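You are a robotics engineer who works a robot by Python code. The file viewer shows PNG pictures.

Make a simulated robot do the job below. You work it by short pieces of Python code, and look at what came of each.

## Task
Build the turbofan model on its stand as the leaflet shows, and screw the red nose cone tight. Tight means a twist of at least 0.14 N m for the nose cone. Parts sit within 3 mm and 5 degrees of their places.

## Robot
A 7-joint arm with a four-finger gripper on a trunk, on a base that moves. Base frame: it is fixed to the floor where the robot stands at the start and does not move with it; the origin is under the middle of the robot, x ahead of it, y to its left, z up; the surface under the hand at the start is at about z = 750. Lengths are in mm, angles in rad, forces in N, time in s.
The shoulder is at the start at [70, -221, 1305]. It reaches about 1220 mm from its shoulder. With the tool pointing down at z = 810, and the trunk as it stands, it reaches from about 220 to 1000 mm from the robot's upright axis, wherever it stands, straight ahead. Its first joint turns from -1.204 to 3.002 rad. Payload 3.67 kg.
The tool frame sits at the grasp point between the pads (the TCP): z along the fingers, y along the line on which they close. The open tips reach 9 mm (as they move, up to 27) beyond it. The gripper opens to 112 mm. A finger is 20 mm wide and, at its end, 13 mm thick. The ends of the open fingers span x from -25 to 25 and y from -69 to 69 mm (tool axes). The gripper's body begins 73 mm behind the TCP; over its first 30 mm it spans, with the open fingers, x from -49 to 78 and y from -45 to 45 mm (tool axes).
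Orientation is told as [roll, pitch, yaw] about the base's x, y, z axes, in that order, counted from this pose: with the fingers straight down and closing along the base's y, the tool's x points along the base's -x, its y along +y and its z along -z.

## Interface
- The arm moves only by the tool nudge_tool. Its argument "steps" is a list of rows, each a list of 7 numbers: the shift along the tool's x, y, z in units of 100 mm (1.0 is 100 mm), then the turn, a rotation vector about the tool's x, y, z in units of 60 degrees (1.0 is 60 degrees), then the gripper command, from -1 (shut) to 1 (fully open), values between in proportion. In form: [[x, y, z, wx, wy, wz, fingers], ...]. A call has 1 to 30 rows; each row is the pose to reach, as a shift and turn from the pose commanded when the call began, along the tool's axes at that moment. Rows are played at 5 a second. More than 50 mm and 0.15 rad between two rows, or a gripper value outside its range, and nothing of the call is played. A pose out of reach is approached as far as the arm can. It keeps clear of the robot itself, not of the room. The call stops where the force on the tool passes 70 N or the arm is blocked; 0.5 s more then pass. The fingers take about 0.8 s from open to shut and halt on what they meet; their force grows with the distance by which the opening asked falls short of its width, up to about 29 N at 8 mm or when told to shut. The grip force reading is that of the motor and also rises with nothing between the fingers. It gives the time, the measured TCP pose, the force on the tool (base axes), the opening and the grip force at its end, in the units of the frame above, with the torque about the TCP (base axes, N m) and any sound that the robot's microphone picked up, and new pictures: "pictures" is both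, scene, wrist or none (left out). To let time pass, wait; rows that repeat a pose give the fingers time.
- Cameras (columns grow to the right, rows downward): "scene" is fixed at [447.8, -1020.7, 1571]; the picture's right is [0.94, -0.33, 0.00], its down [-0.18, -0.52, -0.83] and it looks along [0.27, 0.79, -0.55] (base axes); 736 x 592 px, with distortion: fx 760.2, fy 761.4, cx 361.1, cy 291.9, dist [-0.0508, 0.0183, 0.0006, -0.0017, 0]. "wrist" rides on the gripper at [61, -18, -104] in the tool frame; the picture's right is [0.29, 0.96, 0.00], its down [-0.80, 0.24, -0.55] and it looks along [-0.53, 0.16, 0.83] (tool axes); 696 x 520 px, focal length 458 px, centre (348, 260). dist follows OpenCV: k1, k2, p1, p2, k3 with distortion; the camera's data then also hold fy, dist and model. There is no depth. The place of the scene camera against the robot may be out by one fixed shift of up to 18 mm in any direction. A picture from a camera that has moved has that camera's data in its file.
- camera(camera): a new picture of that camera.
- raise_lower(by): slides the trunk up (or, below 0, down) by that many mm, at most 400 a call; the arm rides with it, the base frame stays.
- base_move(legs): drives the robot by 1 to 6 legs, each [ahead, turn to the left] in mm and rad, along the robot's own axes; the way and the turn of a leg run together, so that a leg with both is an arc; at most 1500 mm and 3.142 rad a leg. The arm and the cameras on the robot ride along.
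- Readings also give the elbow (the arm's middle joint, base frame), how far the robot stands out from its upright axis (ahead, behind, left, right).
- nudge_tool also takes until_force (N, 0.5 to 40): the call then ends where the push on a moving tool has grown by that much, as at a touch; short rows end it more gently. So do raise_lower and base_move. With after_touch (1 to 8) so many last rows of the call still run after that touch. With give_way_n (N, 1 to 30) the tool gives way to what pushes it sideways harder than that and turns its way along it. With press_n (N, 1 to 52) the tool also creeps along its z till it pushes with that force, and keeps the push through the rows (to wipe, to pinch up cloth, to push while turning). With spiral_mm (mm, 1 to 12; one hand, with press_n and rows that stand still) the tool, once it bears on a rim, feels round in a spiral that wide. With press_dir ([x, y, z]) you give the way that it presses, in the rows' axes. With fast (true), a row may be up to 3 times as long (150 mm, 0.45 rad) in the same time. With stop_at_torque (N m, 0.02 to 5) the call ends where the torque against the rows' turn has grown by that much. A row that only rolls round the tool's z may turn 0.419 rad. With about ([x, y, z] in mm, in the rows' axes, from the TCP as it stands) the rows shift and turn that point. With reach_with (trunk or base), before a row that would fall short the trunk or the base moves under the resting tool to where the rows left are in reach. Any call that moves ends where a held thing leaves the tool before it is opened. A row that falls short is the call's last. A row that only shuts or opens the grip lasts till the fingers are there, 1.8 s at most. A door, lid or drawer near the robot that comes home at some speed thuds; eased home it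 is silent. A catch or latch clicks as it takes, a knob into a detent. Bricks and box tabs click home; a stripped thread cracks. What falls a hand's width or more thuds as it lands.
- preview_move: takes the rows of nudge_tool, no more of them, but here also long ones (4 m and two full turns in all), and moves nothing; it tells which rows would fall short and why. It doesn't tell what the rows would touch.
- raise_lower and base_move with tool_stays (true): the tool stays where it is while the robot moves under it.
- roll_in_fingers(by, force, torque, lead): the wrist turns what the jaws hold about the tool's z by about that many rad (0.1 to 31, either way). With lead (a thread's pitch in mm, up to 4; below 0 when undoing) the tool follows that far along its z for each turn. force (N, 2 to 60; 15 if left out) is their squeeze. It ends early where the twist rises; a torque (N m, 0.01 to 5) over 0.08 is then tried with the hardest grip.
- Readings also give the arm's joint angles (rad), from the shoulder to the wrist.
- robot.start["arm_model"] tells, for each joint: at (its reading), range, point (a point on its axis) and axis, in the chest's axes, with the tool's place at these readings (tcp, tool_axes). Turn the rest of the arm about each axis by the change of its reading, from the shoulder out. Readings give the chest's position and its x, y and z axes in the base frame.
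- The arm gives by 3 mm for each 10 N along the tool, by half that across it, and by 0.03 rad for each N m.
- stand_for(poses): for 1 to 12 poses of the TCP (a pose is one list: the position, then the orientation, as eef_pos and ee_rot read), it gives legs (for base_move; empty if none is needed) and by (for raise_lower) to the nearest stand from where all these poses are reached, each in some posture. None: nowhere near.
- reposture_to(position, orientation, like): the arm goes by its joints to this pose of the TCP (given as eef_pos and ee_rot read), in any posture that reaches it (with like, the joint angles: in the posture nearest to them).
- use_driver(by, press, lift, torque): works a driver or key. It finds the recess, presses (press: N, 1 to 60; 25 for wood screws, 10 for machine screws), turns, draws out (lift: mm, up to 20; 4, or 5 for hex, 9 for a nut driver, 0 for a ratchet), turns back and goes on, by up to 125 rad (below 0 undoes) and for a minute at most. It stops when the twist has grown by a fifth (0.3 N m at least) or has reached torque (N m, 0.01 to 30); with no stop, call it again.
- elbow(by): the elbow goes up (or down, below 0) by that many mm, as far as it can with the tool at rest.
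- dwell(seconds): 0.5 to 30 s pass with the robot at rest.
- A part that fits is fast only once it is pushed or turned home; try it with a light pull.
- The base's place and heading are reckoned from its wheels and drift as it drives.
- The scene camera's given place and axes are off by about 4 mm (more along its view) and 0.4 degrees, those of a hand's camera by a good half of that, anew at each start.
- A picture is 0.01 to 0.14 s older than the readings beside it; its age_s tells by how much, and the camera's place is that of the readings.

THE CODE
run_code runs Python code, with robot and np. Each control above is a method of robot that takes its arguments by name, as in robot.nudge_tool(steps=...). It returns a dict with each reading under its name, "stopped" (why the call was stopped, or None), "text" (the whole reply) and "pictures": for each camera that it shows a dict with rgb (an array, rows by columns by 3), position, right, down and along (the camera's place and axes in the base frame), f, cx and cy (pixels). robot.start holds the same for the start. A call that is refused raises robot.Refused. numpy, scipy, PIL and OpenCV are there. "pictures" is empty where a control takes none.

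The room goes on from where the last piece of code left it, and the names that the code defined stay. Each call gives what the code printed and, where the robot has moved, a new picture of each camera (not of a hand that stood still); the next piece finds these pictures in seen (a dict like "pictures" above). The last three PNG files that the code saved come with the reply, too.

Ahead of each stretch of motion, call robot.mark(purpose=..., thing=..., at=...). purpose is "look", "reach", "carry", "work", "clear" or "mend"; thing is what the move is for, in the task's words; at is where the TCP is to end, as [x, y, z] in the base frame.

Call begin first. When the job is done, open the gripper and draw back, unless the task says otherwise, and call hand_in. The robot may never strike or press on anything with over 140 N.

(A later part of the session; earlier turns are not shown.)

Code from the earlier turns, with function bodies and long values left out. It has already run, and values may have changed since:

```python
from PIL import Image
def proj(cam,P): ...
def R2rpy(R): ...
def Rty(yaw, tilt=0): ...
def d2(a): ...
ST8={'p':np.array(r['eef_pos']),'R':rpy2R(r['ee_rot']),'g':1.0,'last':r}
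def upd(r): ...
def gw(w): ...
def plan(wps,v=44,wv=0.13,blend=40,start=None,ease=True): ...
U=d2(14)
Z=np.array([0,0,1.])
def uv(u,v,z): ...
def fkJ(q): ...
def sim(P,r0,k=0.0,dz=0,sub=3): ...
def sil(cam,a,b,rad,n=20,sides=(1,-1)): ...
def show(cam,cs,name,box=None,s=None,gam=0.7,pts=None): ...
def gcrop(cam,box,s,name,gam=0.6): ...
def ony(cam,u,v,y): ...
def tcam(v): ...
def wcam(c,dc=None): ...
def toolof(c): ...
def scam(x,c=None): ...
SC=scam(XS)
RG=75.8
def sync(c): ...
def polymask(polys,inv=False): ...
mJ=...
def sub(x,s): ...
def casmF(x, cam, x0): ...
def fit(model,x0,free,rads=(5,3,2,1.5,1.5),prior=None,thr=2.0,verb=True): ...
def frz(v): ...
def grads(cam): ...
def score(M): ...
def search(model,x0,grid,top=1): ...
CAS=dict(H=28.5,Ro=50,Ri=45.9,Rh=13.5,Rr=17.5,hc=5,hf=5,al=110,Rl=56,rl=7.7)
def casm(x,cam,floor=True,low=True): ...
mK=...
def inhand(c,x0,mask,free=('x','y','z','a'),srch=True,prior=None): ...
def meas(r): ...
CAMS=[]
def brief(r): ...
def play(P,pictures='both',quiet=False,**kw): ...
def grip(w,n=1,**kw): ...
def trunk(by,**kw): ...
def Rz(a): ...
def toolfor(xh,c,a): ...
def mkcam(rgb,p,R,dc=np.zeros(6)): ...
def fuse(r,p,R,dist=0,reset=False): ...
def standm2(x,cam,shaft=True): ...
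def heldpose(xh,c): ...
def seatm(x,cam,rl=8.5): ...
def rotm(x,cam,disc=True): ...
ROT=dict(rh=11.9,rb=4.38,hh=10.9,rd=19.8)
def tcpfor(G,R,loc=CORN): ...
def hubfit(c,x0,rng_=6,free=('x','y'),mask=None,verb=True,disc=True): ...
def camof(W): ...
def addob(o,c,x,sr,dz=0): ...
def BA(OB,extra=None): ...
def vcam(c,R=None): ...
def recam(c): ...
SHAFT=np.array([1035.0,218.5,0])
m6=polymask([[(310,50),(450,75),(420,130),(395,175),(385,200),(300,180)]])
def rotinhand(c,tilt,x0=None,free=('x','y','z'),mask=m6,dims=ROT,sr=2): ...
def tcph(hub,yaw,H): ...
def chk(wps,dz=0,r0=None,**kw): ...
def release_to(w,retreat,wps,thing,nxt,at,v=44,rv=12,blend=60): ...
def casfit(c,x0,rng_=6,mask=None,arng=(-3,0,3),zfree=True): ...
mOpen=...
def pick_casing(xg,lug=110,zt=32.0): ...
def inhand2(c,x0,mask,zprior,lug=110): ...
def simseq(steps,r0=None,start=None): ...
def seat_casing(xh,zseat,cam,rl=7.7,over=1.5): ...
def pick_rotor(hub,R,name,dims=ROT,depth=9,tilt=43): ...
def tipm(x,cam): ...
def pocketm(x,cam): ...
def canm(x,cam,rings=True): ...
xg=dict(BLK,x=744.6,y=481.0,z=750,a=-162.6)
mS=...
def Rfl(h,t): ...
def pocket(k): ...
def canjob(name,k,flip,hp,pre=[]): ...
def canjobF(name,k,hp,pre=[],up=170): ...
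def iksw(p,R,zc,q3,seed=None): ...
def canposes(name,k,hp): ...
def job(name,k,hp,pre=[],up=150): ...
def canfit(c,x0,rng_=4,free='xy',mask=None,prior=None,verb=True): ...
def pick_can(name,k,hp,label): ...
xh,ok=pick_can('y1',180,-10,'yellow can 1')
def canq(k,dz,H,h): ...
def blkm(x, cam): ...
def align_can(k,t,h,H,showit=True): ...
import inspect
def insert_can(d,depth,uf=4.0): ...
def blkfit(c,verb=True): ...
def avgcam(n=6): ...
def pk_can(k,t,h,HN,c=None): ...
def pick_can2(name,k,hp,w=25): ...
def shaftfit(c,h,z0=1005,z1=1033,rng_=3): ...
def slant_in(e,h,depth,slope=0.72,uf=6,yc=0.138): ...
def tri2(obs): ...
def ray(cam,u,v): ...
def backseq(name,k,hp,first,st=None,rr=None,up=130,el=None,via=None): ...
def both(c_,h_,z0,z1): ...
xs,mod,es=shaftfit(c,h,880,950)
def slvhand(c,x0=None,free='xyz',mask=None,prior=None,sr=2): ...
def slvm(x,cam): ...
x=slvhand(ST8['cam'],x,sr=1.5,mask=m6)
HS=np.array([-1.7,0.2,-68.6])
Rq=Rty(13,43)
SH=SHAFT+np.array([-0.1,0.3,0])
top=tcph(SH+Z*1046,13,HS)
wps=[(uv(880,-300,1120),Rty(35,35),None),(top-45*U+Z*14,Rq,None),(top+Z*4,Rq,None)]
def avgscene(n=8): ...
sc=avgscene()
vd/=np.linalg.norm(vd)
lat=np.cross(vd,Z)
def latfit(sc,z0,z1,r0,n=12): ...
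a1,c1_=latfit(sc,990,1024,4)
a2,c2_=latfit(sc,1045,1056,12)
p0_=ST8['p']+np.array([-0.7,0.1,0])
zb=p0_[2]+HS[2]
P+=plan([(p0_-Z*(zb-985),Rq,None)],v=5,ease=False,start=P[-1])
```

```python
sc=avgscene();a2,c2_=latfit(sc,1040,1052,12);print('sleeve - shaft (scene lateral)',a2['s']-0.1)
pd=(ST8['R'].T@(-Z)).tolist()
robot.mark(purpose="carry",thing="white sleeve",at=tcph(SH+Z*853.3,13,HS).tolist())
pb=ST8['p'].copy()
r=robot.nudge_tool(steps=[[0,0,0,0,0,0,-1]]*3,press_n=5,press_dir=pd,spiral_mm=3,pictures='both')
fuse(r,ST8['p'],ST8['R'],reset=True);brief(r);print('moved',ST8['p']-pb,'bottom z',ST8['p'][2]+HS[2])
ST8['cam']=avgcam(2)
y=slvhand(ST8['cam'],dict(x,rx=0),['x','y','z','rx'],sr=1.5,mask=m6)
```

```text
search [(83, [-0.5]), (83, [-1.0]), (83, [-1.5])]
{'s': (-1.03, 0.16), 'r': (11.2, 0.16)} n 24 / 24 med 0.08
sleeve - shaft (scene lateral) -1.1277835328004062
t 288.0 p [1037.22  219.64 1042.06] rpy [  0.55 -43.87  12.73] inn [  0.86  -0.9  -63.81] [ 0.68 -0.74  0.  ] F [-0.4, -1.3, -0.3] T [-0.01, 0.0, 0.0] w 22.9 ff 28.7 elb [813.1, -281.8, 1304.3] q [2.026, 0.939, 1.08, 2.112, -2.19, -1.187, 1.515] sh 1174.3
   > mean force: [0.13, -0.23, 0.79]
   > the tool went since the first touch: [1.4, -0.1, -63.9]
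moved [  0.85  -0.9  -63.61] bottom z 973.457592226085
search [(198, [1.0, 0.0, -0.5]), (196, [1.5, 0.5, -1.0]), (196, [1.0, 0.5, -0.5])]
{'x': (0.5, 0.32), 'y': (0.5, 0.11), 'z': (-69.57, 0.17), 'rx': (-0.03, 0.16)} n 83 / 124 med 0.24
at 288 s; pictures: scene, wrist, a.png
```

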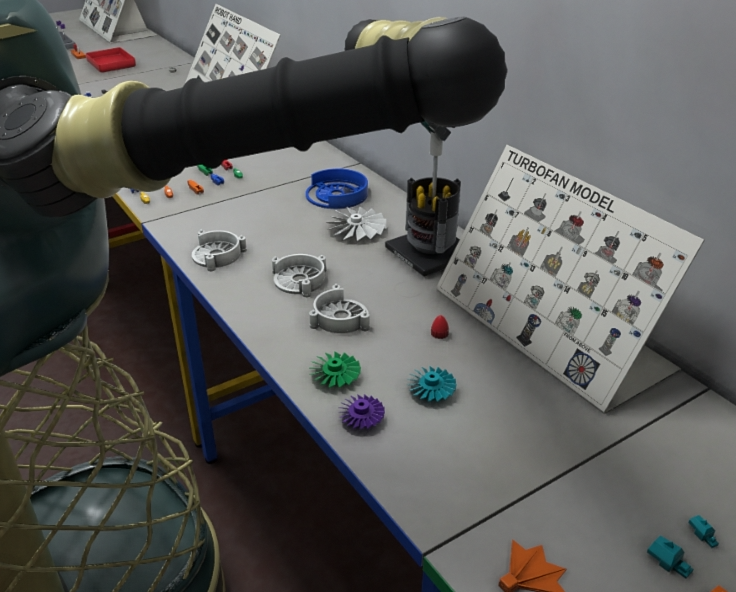

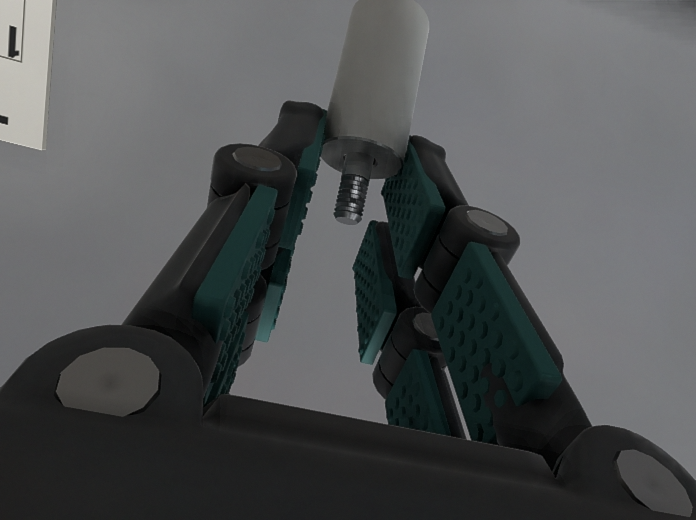

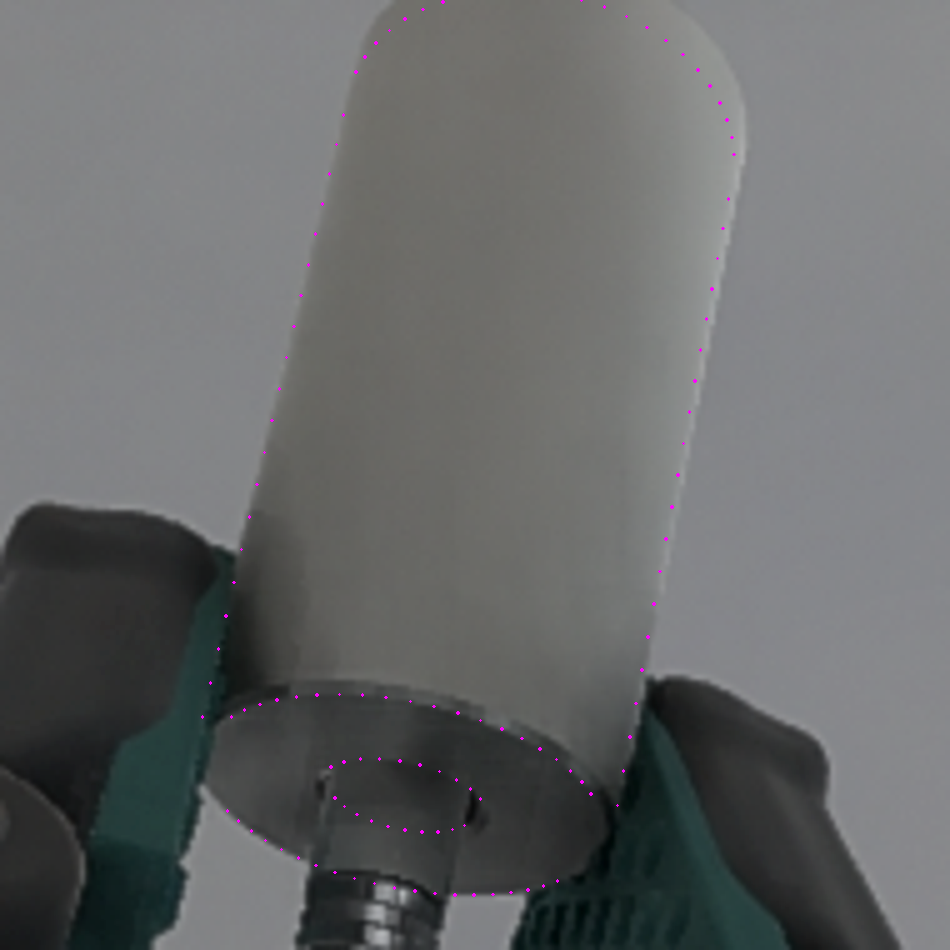

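```python
r=trunk(-101)
zb=ST8['p'][2]+HS[2];print('bottom',zb)
gcrop(ST8['cam'],(250,0,500,200),4,'b.png',0.7)
if np.linalg.norm(r['ft_force'])<4:
    R=ST8['R'];p0_=ST8['p']+np.array([0.2,0.2,0])
    P=plan([(p0_-Z*(zb-863),R,None)],v=2.2,ease=False);P+=plan([(p0_-Z*(zb-857),R,None)],v=3,ease=False,start=P[-1]);P+=plan([(p0_-Z*(zb-851.5),R,None)],v=1.5,ease=False,start=P[-1])
    r=play(P,until_force=5);print('bottom z',ST8['p'][2]+HS[2])
    gcrop(ST8['cam'],(250,0,500,200),4,'c.png',0.7)
```

```text
t 289.9 p [1037.22  219.64  941.06] rpy [  0.55 -43.87  12.73] inn [ 0.49  0.21 -1.32] [-0.1   0.   -0.06] F [1.2, -2.5, -0.8] T [-0.15, -0.02, 0.01] w 22.3 ff 29.0 elb [812.7, -278.8, 1203.5] q [2.026, 0.935, 1.079, 2.11, -2.19, -1.187, 1.515] sh 1073.8
bottom 872.457592226085
t 292.7 p [1038.    220.08  923.35] rpy [  0.46 -43.9   12.78] inn [0.58 0.24 3.26] [-0.05 -0.04 -0.01] F [-0.8, -2.0, 1.0] T [-0.08, -0.03, -0.01] w 22.3 ff 29.2 elb [818.3, -275.8, 1197.7] q [2.007, 0.934, 1.063, 2.11, -2.222, -1.173, 1.538] sh 1073.7
   > stopped in row 11: the force on the tool changed by as much as was asked; the commanded pose now lies on the row's line, as far along as the tool got
bottom z 854.7504407365284
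at 293 s; pictures: scene, wrist, b.png, c.png
```

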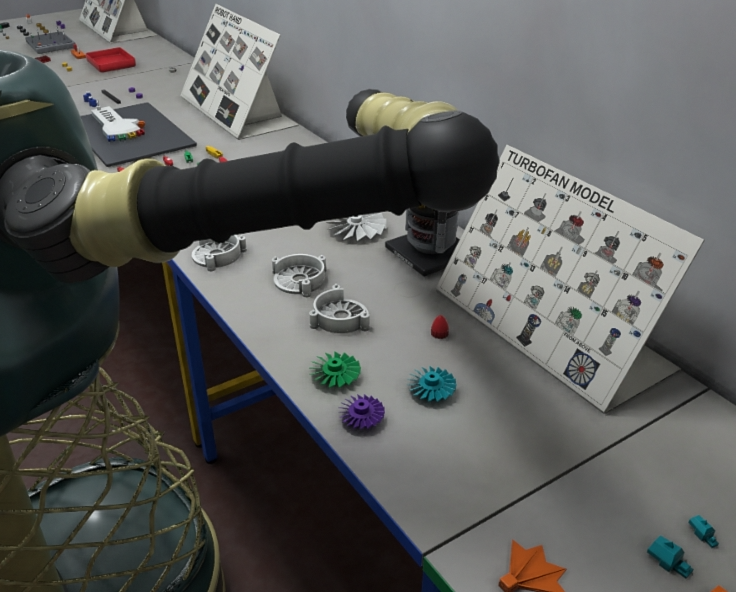

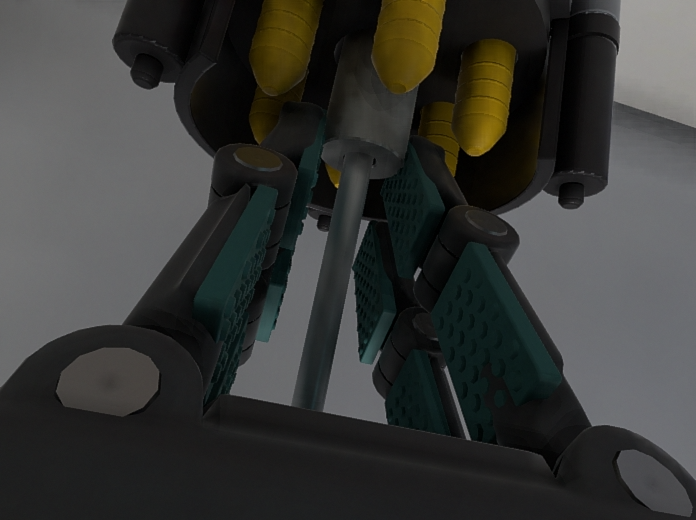

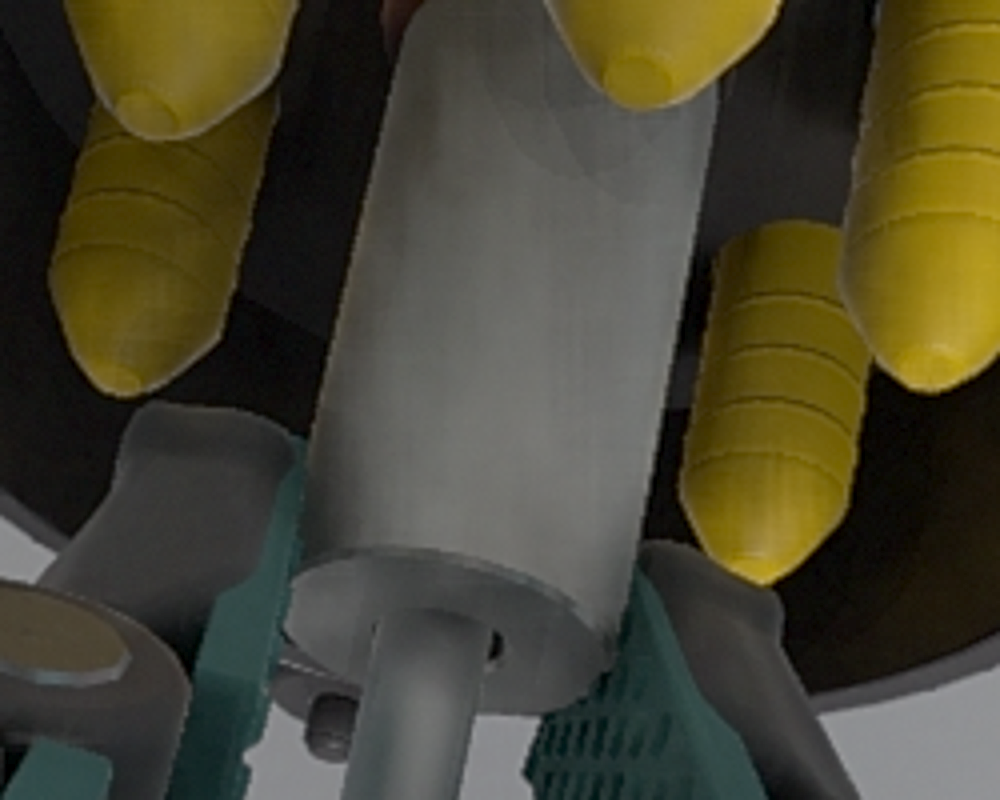

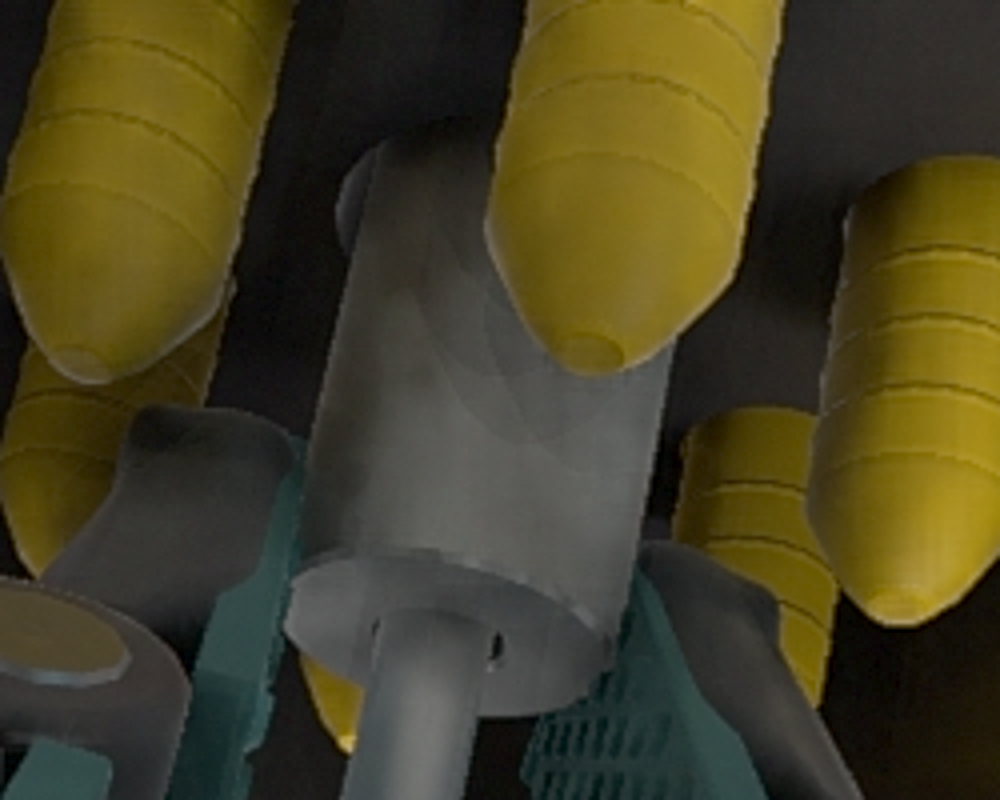

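```python
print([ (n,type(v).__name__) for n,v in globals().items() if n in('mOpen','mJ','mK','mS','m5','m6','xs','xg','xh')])
print(xs,xg,xh)
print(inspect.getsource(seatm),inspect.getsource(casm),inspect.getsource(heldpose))
SIL={'A':dict(CAS,x=614,y=363,z=750,a=0),'B':dict(CAS,x=752,y=209,z=750,a=20),'C':dict(CAS,x=792,y=63,z=750,a=-165)}
def caspose(xg,z): return np.array([xg['x'],xg['y'],z])+RG*d2(xg['a']+110),Rty(xg['a']+110-180)
R=ST8['R'];p=ST8['p']
ret=[(p+Z*18,R,gw(31)),(p+Z*35-55*d2(13),R,gw(34))]
ph,Rh=caspose(SIL['B'],865)
wps=[(np.array([850,240,950.]),Rty(-15,15),gw(36)),(ph,Rh,gw(36))]
pt=SHAFT+RG*d2(123)+Z*1082
simseq([('go',ret+wps),('go',[(ph-Z*83,Rh,None)]),('trunk',140),('go',[(pt-120*U,Rty(-57),None),(pt,Rty(-57),None)]),('trunk',-127)])
```

```text
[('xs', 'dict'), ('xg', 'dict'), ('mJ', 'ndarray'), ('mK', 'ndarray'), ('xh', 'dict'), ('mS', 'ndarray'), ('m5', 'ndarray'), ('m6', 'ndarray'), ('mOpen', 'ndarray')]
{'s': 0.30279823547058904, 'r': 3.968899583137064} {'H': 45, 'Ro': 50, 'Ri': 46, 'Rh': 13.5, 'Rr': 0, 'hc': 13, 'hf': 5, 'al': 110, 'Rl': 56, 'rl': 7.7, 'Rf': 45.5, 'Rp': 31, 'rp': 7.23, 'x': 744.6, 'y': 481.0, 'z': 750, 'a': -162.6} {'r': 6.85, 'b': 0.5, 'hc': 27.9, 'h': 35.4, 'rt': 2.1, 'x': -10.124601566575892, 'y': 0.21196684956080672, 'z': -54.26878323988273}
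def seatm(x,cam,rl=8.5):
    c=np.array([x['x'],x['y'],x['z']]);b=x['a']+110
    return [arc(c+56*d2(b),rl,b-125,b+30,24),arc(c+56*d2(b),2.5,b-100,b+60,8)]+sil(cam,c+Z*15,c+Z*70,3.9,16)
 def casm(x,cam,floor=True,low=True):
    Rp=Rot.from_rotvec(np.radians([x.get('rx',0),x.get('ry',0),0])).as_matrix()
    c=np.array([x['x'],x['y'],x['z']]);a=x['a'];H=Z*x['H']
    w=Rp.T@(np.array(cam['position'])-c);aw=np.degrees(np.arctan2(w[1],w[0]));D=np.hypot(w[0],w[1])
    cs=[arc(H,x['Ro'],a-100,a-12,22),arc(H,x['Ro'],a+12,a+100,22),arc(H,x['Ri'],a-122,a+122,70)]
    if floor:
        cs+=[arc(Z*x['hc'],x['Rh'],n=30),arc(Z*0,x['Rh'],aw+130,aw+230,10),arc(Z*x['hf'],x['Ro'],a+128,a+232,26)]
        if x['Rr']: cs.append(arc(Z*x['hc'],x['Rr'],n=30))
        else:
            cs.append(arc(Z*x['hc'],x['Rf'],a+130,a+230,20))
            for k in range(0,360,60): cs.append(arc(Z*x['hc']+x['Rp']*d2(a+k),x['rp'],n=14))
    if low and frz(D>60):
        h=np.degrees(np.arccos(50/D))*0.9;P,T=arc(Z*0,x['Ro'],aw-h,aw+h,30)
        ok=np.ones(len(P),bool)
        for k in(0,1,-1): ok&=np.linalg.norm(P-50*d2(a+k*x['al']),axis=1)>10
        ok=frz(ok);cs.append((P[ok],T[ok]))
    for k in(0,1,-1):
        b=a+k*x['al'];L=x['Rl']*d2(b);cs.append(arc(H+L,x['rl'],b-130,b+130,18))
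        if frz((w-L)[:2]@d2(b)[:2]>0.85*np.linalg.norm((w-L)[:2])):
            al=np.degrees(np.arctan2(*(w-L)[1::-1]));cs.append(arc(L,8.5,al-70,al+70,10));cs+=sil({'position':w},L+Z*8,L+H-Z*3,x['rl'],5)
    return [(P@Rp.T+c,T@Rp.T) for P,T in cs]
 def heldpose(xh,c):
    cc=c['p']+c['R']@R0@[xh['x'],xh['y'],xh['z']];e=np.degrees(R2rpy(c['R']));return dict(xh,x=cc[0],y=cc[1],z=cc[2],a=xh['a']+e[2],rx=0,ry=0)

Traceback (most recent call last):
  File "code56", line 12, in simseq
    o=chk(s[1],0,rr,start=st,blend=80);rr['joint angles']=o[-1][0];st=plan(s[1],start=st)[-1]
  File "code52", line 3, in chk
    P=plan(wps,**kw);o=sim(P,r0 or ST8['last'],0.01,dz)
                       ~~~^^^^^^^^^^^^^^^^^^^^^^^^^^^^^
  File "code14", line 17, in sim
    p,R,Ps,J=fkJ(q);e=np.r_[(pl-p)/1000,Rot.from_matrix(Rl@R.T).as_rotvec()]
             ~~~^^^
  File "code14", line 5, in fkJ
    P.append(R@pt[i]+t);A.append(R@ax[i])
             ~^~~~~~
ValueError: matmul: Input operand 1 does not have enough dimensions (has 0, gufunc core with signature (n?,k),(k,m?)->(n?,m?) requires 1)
at 293 s; pictures: none, as the robot has not moved
```

```python
import types,builtins
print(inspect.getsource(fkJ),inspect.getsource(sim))
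am=robot.start['arm_model'];print(am if not isinstance(am,dict) else {k_:(v if k_!='joints' else v[:2]) for k_,v in am.items()})
def gnames(co):
    s=set(co.co_names)
    for c_ in co.co_consts:
        if isinstance(c_,types.CodeType): s|=gnames(c_)
    return s
used={}
for n_,f_ in list(globals().items()):
    if isinstance(f_,types.FunctionType) and f_.__code__.co_filename.startswith('code') and f_.__name__!='<lambda>':
        for g_ in gnames(f_.__code__):
            if g_ in globals() and not isinstance(globals()[g_],(types.FunctionType,types.ModuleType,type)): used.setdefault(g_,[]).append(n_)
print(used)
```

```text
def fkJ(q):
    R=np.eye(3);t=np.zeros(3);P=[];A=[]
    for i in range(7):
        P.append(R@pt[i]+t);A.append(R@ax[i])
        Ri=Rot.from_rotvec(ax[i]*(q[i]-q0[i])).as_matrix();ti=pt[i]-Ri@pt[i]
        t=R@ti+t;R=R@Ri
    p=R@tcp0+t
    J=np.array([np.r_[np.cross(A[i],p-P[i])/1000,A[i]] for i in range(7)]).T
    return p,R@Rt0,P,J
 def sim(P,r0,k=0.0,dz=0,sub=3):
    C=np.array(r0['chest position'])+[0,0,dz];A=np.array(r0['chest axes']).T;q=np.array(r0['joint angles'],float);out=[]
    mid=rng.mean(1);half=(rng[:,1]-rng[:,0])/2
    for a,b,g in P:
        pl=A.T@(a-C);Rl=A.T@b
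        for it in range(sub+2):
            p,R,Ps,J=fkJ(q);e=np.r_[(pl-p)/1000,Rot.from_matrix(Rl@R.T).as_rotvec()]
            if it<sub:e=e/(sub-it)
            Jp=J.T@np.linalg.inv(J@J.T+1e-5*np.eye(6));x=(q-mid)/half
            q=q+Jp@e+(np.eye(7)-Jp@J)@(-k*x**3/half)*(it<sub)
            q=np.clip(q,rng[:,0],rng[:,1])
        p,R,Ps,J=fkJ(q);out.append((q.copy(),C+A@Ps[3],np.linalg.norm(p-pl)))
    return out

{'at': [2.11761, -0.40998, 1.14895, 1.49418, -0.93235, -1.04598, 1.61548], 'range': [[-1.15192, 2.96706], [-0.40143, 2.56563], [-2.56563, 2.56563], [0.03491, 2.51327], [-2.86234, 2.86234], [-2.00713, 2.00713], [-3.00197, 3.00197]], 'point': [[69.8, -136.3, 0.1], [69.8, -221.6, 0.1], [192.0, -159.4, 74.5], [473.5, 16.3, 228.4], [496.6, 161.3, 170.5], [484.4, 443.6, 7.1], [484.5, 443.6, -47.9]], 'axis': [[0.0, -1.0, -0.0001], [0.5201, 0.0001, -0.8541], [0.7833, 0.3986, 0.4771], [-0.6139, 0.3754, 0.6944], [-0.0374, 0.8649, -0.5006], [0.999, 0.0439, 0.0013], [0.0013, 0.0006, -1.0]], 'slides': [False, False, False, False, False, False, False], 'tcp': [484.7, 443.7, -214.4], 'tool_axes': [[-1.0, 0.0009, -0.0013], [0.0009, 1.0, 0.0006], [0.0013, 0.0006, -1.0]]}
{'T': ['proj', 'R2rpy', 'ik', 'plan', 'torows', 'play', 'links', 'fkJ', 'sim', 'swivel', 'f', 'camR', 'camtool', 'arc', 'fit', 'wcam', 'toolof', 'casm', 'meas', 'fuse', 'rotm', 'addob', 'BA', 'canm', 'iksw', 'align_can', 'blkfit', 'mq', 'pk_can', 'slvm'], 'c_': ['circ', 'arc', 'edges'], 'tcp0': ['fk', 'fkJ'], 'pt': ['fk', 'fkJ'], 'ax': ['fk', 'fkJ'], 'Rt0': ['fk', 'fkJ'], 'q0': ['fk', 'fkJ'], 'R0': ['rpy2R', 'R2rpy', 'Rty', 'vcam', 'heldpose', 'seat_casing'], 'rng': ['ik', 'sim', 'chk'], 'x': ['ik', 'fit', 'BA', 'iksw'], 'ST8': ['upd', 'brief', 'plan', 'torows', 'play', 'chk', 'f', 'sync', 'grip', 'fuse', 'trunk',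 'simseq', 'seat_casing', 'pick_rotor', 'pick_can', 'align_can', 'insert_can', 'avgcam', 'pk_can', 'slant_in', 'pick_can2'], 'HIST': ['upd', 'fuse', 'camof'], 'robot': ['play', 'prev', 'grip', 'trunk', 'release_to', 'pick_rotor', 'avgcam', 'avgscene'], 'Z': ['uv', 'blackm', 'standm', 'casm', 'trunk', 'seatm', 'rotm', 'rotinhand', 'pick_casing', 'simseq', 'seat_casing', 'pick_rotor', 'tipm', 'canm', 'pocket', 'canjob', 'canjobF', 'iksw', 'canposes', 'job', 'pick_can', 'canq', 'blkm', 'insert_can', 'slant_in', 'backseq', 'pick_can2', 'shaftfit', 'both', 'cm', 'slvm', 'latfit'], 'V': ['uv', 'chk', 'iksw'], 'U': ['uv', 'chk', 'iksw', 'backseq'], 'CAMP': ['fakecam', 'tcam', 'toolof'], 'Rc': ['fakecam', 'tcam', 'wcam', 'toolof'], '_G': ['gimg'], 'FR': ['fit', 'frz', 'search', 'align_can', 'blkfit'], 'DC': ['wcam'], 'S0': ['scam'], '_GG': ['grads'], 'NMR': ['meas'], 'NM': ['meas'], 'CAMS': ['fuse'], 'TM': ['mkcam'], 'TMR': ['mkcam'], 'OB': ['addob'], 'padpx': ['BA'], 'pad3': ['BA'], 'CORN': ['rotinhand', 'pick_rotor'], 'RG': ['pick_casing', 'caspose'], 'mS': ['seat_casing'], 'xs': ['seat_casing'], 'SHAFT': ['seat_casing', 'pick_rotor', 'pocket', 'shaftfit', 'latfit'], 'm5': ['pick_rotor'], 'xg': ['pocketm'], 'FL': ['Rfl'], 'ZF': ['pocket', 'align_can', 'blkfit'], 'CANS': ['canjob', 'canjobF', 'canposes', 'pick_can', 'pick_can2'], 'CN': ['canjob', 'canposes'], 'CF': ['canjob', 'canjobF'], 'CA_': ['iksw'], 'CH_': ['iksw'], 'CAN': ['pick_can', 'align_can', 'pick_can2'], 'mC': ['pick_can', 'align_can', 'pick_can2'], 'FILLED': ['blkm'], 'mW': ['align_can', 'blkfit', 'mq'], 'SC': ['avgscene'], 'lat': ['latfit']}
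at 293 s; pictures: none, as the robot has not moved
```

```python
pt=np.array(am['point'],float);xs=dict(CAS)
L_=ST8['last'];pf=fkJ(np.array(L_['joint angles']))[0];print(np.array(L_['chest position'])+np.array(L_['chest axes']).T@pf,L_['eef_pos'])
ptop=SHAFT+RG*d2(123)+Z*1082
simseq([('go',ret+wps),('go',[(ph-Z*83,Rh,None)]),('trunk',140),('go',[(ptop-120*U,Rty(-57),None),(ptop,Rty(-57),None)]),('trunk',-127)])
Image.fromarray(np.concatenate([m.astype(np.uint8)*255 for m in (mOpen,mJ)],1)).save('a.png');Image.fromarray(np.concatenate([m.astype(np.uint8)*255 for m in (mK,mS)],1)).save('b.png')
Image.fromarray(np.concatenate([CAMS[i]['rgb'] for i in (18,32)],1)).save('c.png')
for i in range(0,35): print(i,CAMS[i]['p'],np.degrees(R2rpy(CAMS[i]['R'])).round())
```

```text
[1037.47  220.4   923.58] [1037.8, 220.8, 923.0]
14 rows; elbow max (746, -420, 1245) min (719, -469, 1207) end (789, -373, 1215) q [ 1.95  0.72  1.2   2.37 -1.45 -1.29  2.86] margins [0.88 1.12 1.36 0.14 0.67 0.53 0.15] err 0.0
2 rows; elbow max (799, -366, 1193) min (809, -358, 1170) end (809, -358, 1170) q [ 1.84  0.69  1.11  2.36 -1.63 -1.22  2.91] margins [1.07 1.09 1.41 0.14 1.23 0.75 0.1 ] err 0.0
trunk 140 elbow z 1310.0
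10 rows; elbow max (763, -406, 1368) min (801, -369, 1318) end (785, -375, 1363) q [ 1.97  0.72  1.2   1.74 -1.29 -1.43  2.34] margins [0.95 1.11 1.37 0.17 1.27 0.58 0.14] err 0.0
trunk -127 elbow z 1236.0
0 [ 994.34  281.42 1088.12] [ -0.  -0. -57.]
1 [993.24 281.36 850.45] [ -0.  -0. -57.]
2 [993.73 282.05 824.67] [ -0.  -0. -57.]
3 [890.6  223.16 834.83] [  0. -43.  13.]
4 [891.36 224.14 806.25] [ -0. -43.  13.]
5 [891.45 224.13 806.49] [ -0. -43.  13.]
6 [891.69 224.19 831.48] [ -0. -43.  13.]
7 [ 975.89  205.16 1057.62] [ -0. -43.  13.]
8 [1035.97  219.05 1099.48] [ -0. -43.  13.]
9 [1035.94  218.78 1055.91] [ -0. -43.  13.]
10 [1035.52  218.01  850.45] [  0. -43.  13.]
11 [528.38 547.98 859.22] [  0.  -0. -44.]
12 [528.1 548.5 781.8] [  0.  -0. -44.]
13 [528.14 548.32 781.54] [  0.  -0. -44.]
14 [528.31 548.2  911.09] [  0.  -0. -44.]
15 [ 994.08  280.   1081.28] [ -0.   0. -56.]
16 [994.1  280.26 879.25] [ -0.   0. -56.]
17 [994.18 281.11 855.42] [ -0.  -0. -56.]
18 [1013.07 -279.52  834.47] [  0. -43.  -0.]
19 [1007.96 -283.66  806.77] [  0. -43.  -0.]
20 [1007.82 -284.47  836.79] [  0. -43.  -0.]
21 [1032.54  217.99 1101.64] [ -0. -43.  13.]
22 [1033.15  216.88 1093.5 ] [ -0. -43.  13.]
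23 [1032.95  218.94 1092.35] [ -0. -43.  13.]
24 [1034.87  219.24 1056.08] [  0. -43.  13.]
25 [1034.9   218.69  888.46] [  0. -43.  13.]
26 [1035.51  218.22  879.73] [  0. -43.  13.]
27 [791.86 421.51 875.73] [  0.   0. 127.]
28 [790.19 421.11 781.9 ] [ -0.  -0. 127.]
29 [789.96 421.17 781.91] [  0.  -0. 128.]
30 [789.85 421.35 921.65] [  0.   0. 128.]
31 [ 994.27  280.71 1082.14] [  0.   0. -56.]
32 [994.18 281.75 909.29] [  0.   0. -56.]
33 [993.42 281.67 885.78] [  0.  -0. -56.]
34 [981.24 299.38 897.29] [  0.  -0. -56.]
at 293 s; pictures: a.png, b.png, c.png
```

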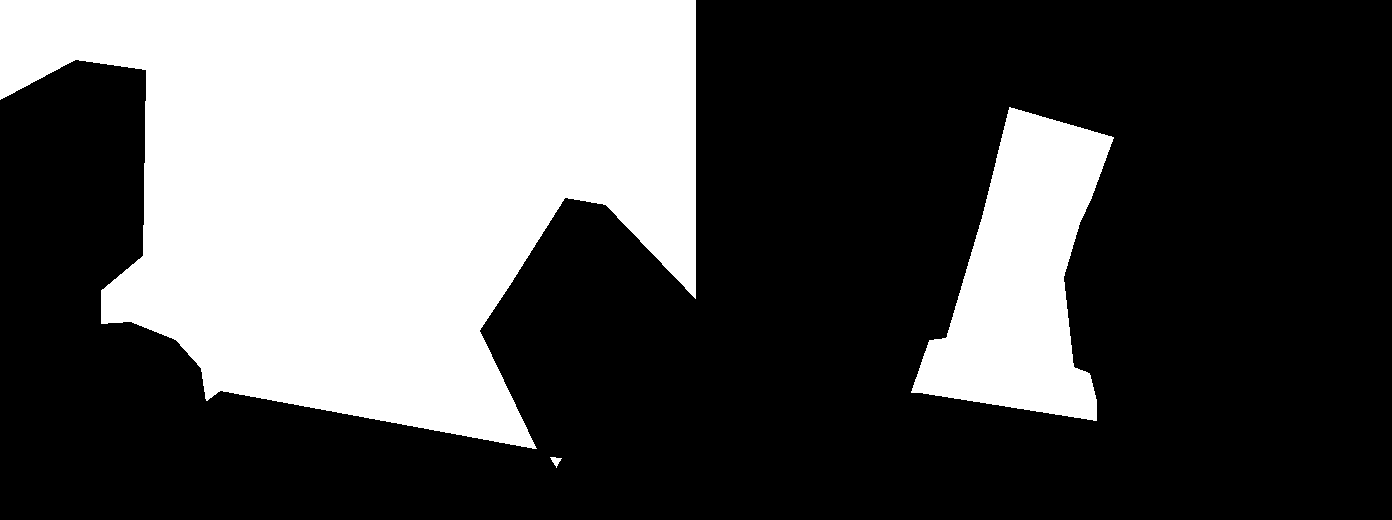

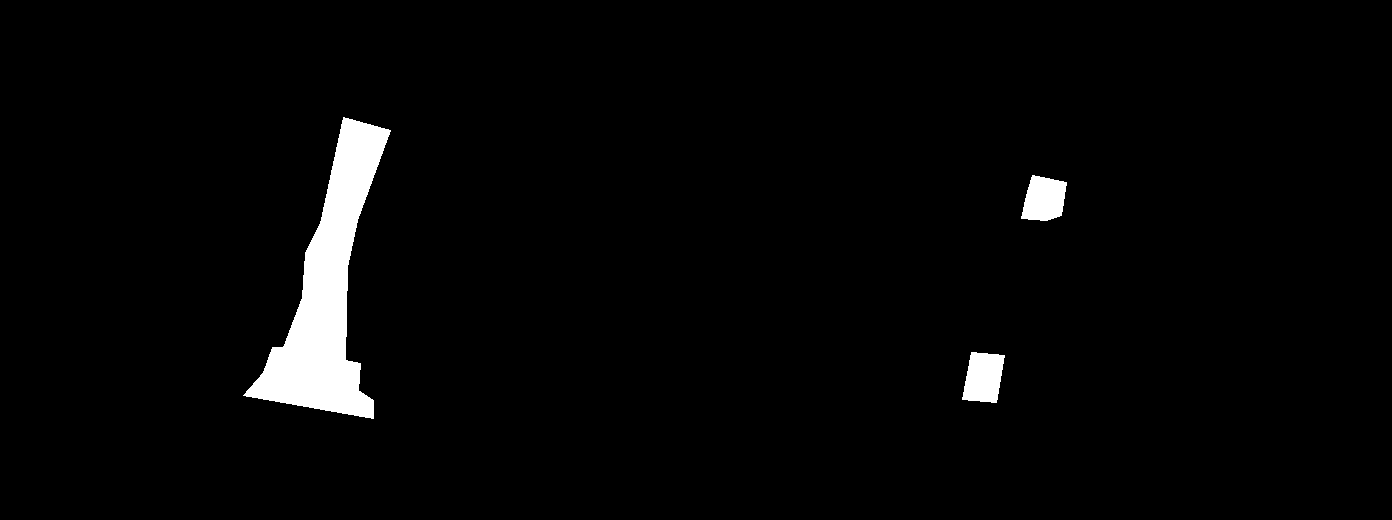

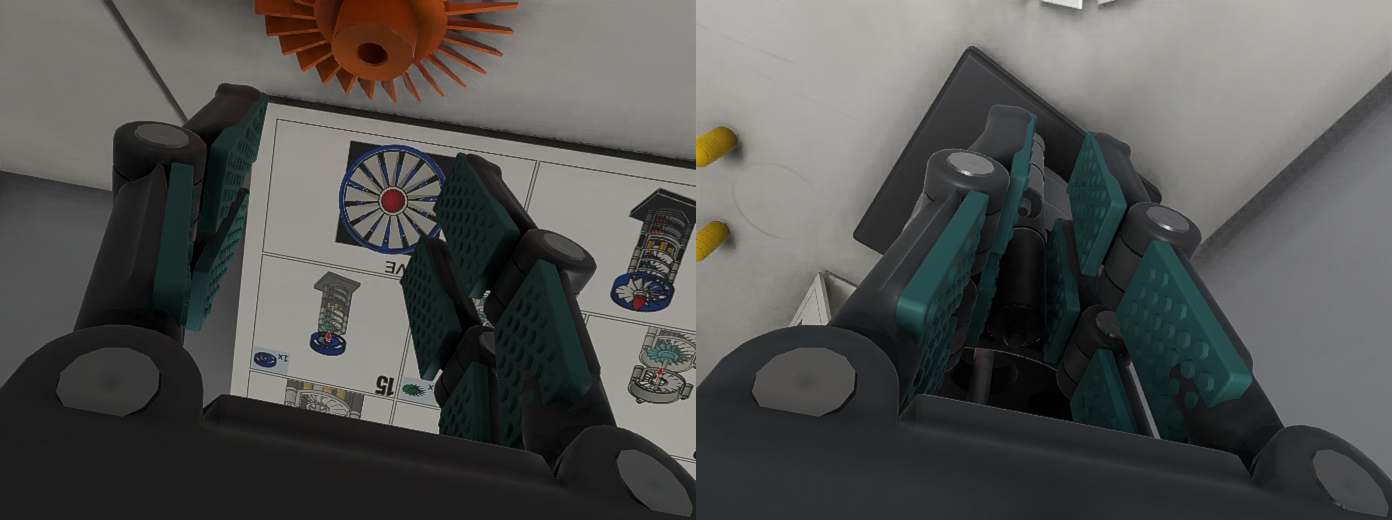

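```python
def caspose(xg,z,lug=110): return np.array([xg['x'],xg['y'],z])+RG*d2(xg['a']+lug),Rty(xg['a']+lug-180)
for nm,lug in [('A',110),('A',-110),('B',110),('B',-110),('C',110)]:
    print('=====',nm,lug)
    ph,Rh=caspose(SIL[nm],865,lug);yw=(SIL[nm]['a']+lug)%360-180;yq=(13+lug)%360-180
    ptop=SHAFT+RG*d2(13+lug)+Z*1082;mid=(ph+np.array([950,200,0]))/2;mid[2]=950
    mid2=(ph+ptop)/2;mid2[2]=1082
    simseq([('go',ret+[(mid,Rty((13+yw)/2,15),1),(ph,Rh,1)]),('go',[(ph-Z*83,Rh,None)]),('trunk',140),('go',[(mid2,Rty((yw+yq)/2),None),(ptop,Rty(yq),None)]),('trunk',-127)])
```

```text
===== A 110
16 rows; elbow max (753, -72, 1407) min (719, -469, 1207) end (753, -72, 1407) q [ 2.3   0.09  0.98  2.22 -1.13 -0.81  3.  ] margins [0.66 0.49 1.26 0.26 0.67 0.47 0.  ] err 1.1
2 rows; elbow max (687, 19, 1450) min (654, 89, 1445) end (654, 89, 1445) q [ 2.47 -0.27  0.69  2.21 -0.76 -0.35  3.  ] margins [0.49 0.13 1.77 0.3  1.93 1.49 0.  ] err 1.0
trunk 140 elbow z 1585.0
13 rows; elbow max (689, -109, 1614) min (736, -265, 1538) end (736, -265, 1538) q [ 2.38  0.44  0.55  1.74 -0.83 -1.01  2.09] margins [0.46 0.18 1.88 0.31 2.03 1.   0.01] err 0.0
trunk -127 elbow z 1411.0
===== A -110
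14 rows; elbow max (775, -364, 1263) min (719, -469, 1206) end (818, -272, 1259) q [ 2.    0.51  1.21  2.5  -1.44 -1.19  1.08] margins [0.83 0.91 1.35 0.02 0.67 0.76 1.45] err 0.0
2 rows; elbow max (831, -259, 1233) min (843, -247, 1205) end (843, -247, 1205) q [ 1.88  0.46  1.09  2.48 -1.66 -1.14  1.16] margins [1.02 0.86 1.42 0.02 1.2  0.84 1.84] err 0.0
trunk 140 elbow z 1345.0
13 rows; elbow max (736, -431, 1387) min (715, -470, 1355) end (715, -470, 1355) q [ 2.06  0.94  1.09  1.8  -1.31 -1.44 -0.28] margins [0.85 0.91 1.44 0.04 1.24 0.56 1.92] err 0.0
trunk -127 elbow z 1228.0
===== B 110
14 rows; elbow max (750, -413, 1246) min (719, -469, 1206) end (789, -374, 1212) q [ 1.94  0.72  1.21  2.37 -1.45 -1.3   2.86] margins [0.88 1.12 1.35 0.14 0.67 0.51 0.15] err 0.0
2 rows; elbow max (799, -367, 1191) min (809, -359, 1168) end (809, -359, 1168) q [ 1.83  0.69  1.11  2.36 -1.63 -1.23  2.91] margins [1.08 1.09 1.41 0.14 1.23 0.75 0.1 ] err 0.0
trunk 140 elbow z 1308.0
10 rows; elbow max (769, -397, 1368) min (802, -367, 1317) end (785, -376, 1360) q [ 1.97  0.72  1.2   1.74 -1.3  -1.43  2.34] margins [0.96 1.11 1.35 0.17 1.28 0.58 0.14] err 0.0
trunk -127 elbow z 1233.0
===== B -110
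15 rows; elbow max (680, -504, 1213) min (675, -513, 1198) end (675, -513, 1198) q [ 2.09  1.06  1.02  2.44 -1.47 -1.33  0.14] margins [0.8  1.34 1.47 0.07 0.67 0.68 1.45] err 0.0
2 rows; elbow max (687, -508, 1182) min (699, -501, 1166) end (699, -501, 1166) q [ 1.96  1.03  0.94  2.43 -1.66 -1.23  0.19] margins [0.94 1.43 1.59 0.07 1.2  0.73 2.82] err 0.0
trunk 140 elbow z 1306.0
10 rows; elbow max (714, -468, 1362) min (693, -505, 1313) end (714, -468, 1362) q [ 2.08  0.93  1.06  1.8  -1.3  -1.43 -0.28] margins [0.83 1.34 1.5  0.11 1.25 0.58 2.72] err 0.0
trunk -127 elbow z 1235.0
===== C 110
20 rows; elbow max (706, -480, 1211) min (548, -602, 1124) end (548, -602, 1124) q [ 2.15  1.39  0.98  2.33 -1.51 -1.49 -0.87] margins [0.77 1.18 1.49 0.18 0.67 0.52 1.45] err 0.0
2 rows; elbow max (553, -601, 1118) min (561, -598, 1112) end (561, -598, 1112) q [ 2.04  1.37  0.89  2.32 -1.66 -1.35 -0.85] margins [0.87 1.18 1.63 0.18 1.21 0.59 2.14] err 0.0
trunk 140 elbow z 1252.0
26 rows; elbow max (770, -350, 1429) min (568, -595, 1257) end (770, -350, 1429) q [ 2.14  0.65  0.95  1.74 -1.15 -1.27  2.28] margins [0.81 1.05 1.53 0.2  1.22 0.6  0.72] err 0.0
trunk -127 elbow z 1302.0
at 293 s; pictures: none, as the robot has not moved
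```

```python
ph,Rh=caspose(SIL['C'],868,110)
ret=[(p+Z*18,R,gw(31)),(p+Z*35-55*d2(13),R,gw(40))]
wps=[(np.array([905,130,950.]),Rty(60,20),1),(ph,Rh,1)]
r=release_to(31,ret,wps,"white sleeve","silver casing",ph-Z*86,rv=12,blend=50)
c=ST8['cam']=avgcam(2)
xg=casfit(c,SIL['C'],6,mask=mOpen,arng=(-6,-3,0,3,6));show(c,casm(xg,c),'a.png',gam=1.2)
sc=avgscene(4);gcrop(sc,(390,160,480,250),9,'b.png',0.7)
```

```text
t 293.2 p [1037.85  220.34  923.08] rpy [  0.46 -43.87  12.8 ] inn [-0.4   0.72 -0.75] [-0.02  0.07  0.05] F [-0.4, -0.8, 0.7] T [-0.01, -0.02, -0.03] w 30.5 ff 0.0 elb [817.0, -277.3, 1198.9] q [2.007, 0.932, 1.063, 2.11, -2.222, -1.175, 1.539] sh 1073.7
   > mean force: [0.21, -0.48, 0.32]
t 298.7 p [834.64   1.15 867.87] rpy [  0.03  -0.01 124.88] inn [-1.44  0.41 -0.23] [-0.03  0.07 -0.35] F [0.5, -0.9, -0.7] T [-0.01, 0.01, 0.01] w 111.8 ff 0.0 elb [678.3, -450.6, 1127.1] q [2.194, 1.382, 0.942, 2.335, -1.499, -1.487, -0.86] sh 1071.8
search [(963, [-2.0, 4.0, -3.0]), (867, [-3.0, 4.0, -3.0]), (864, [-1.0, 4.0, -3.0])]
{'x': (790.14, 0.05), 'y': (66.89, 0.05), 'z': (750.18, 0.09), 'a': (-168.99, 0.06)} n 288 / 309 med 0.19
at 299 s; pictures: scene, wrist, a.png, b.png
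```

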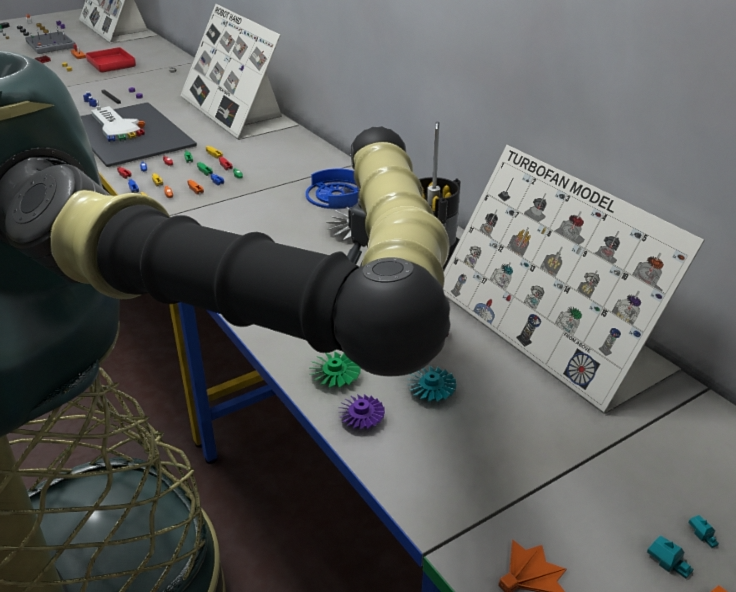

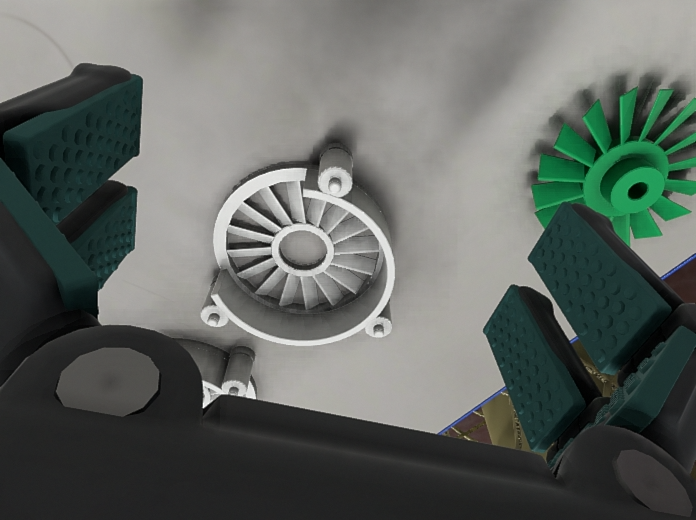

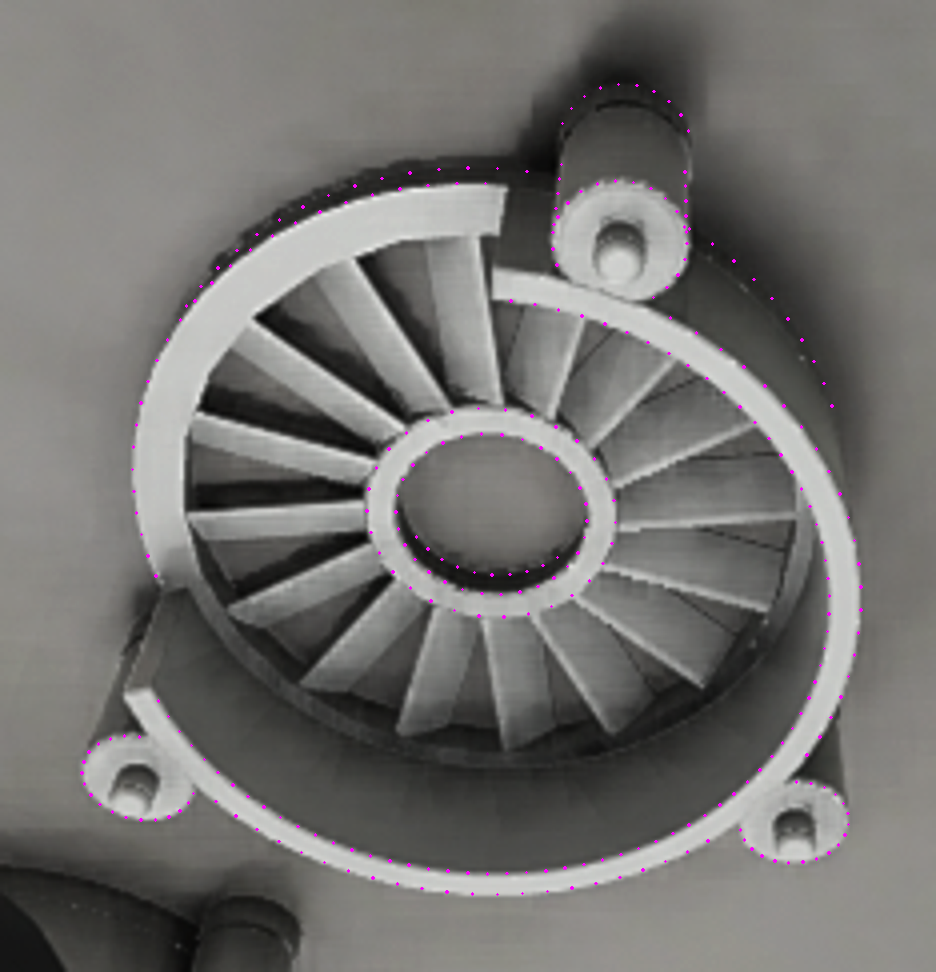

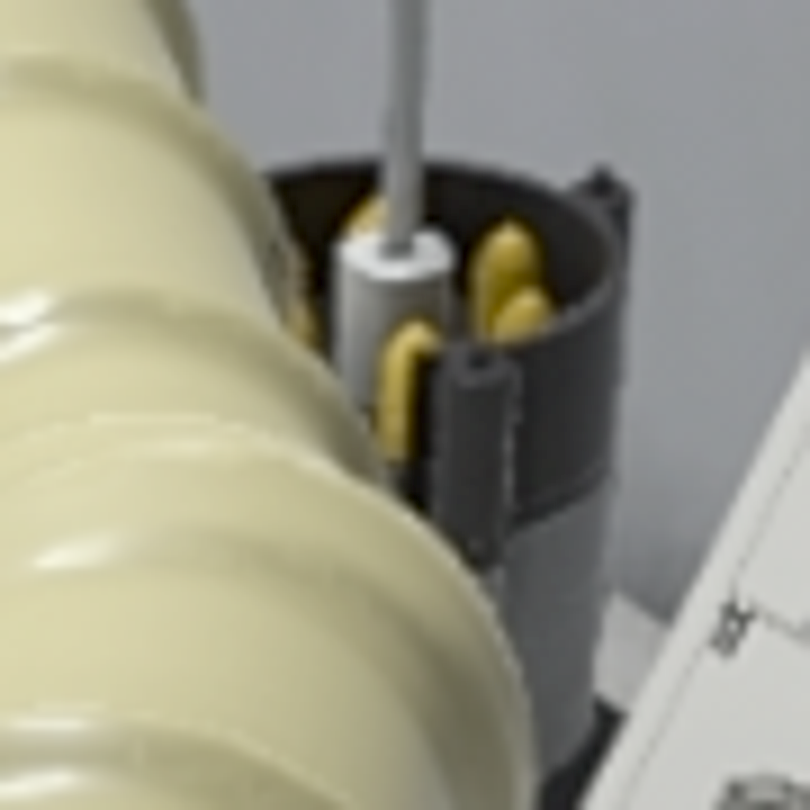

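```python
print('sleeve top px',proj(sc,SHAFT+Z*898.5)[0],'seen about',(390+395/9-.5,160+255/9-.5))
gr=hubfit(c,dict(ROT,x=730,y=-85,z=779,rx=0,ry=0),8,disc=False);print('green',gr);show(c,rotm(gr,c,False),'b.png',s=6,gam=1)
xg['z']=750;robot.mark(purpose="reach",thing="silver casing",at=caspose(xg,782)[0].tolist())
r=pick_casing(xg)
x0=dict(CAS,x=RG,y=0,z=750-ST8['p'][2],a=70,rx=0,ry=0)
ST8['cam']=avgcam(2);x,cv=inhand(ST8['cam'],x0,mJ);show(cv,casm(x,cv),'a.png',box=(180,90,460,430),s=3,gam=1)
print('lug in hand',np.array([x['x'],x['y'],0])+56*d2(x['a']+110))
```

```text
sleeve top px [433.24 187.79] seen about (433.3888888888889, 187.83333333333334)
search [(177, [-2.0, -2.8]), (173, [-2.8, -2.8]), (169, [-2.0, -3.5])]
{'x': (728.03, 0.06), 'y': (-88.11, 0.06)} n 57 / 60 med 0.23
green {'rh': 11.9, 'rb': 4.38, 'hh': 10.9, 'rd': 19.8, 'x': 728.0322172045333, 'y': -88.11319062661819, 'z': 779, 'rx': 0, 'ry': 0}
t 302.1 p [828.6    1.8  782.03] rpy [  0.01  -0.01 121.  ] inn [-1.62 -0.33  0.08] [ 0.01  0.04 -0.06] F [-0.1, -0.6, -0.6] T [-0.03, 0.0, 0.03] w 32.9 ff 0.0 elb [687.5, -445.6, 1111.5] q [2.051, 1.368, 0.881, 2.337, -1.655, -1.351, -0.763] sh 1071.9
search [(394, [0.0, -0.5, np.float64(-1.0), 0.0]), (393, [-1.0, -0.5, np.float64(0.0), 0.0]), (389, [-0.5, -0.5, np.float64(-1.0), 0.0])]
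{'x': (76.45, 0.17), 'y': (-0.17, 0.05), 'z': (-34.03, 0.2), 'a': (70.31, 0.07)} n 106 / 309 med 0.21
lug in hand [20.45 -0.47  0.  ]
at 302 s; pictures: scene, wrist, b.png, a.png
```

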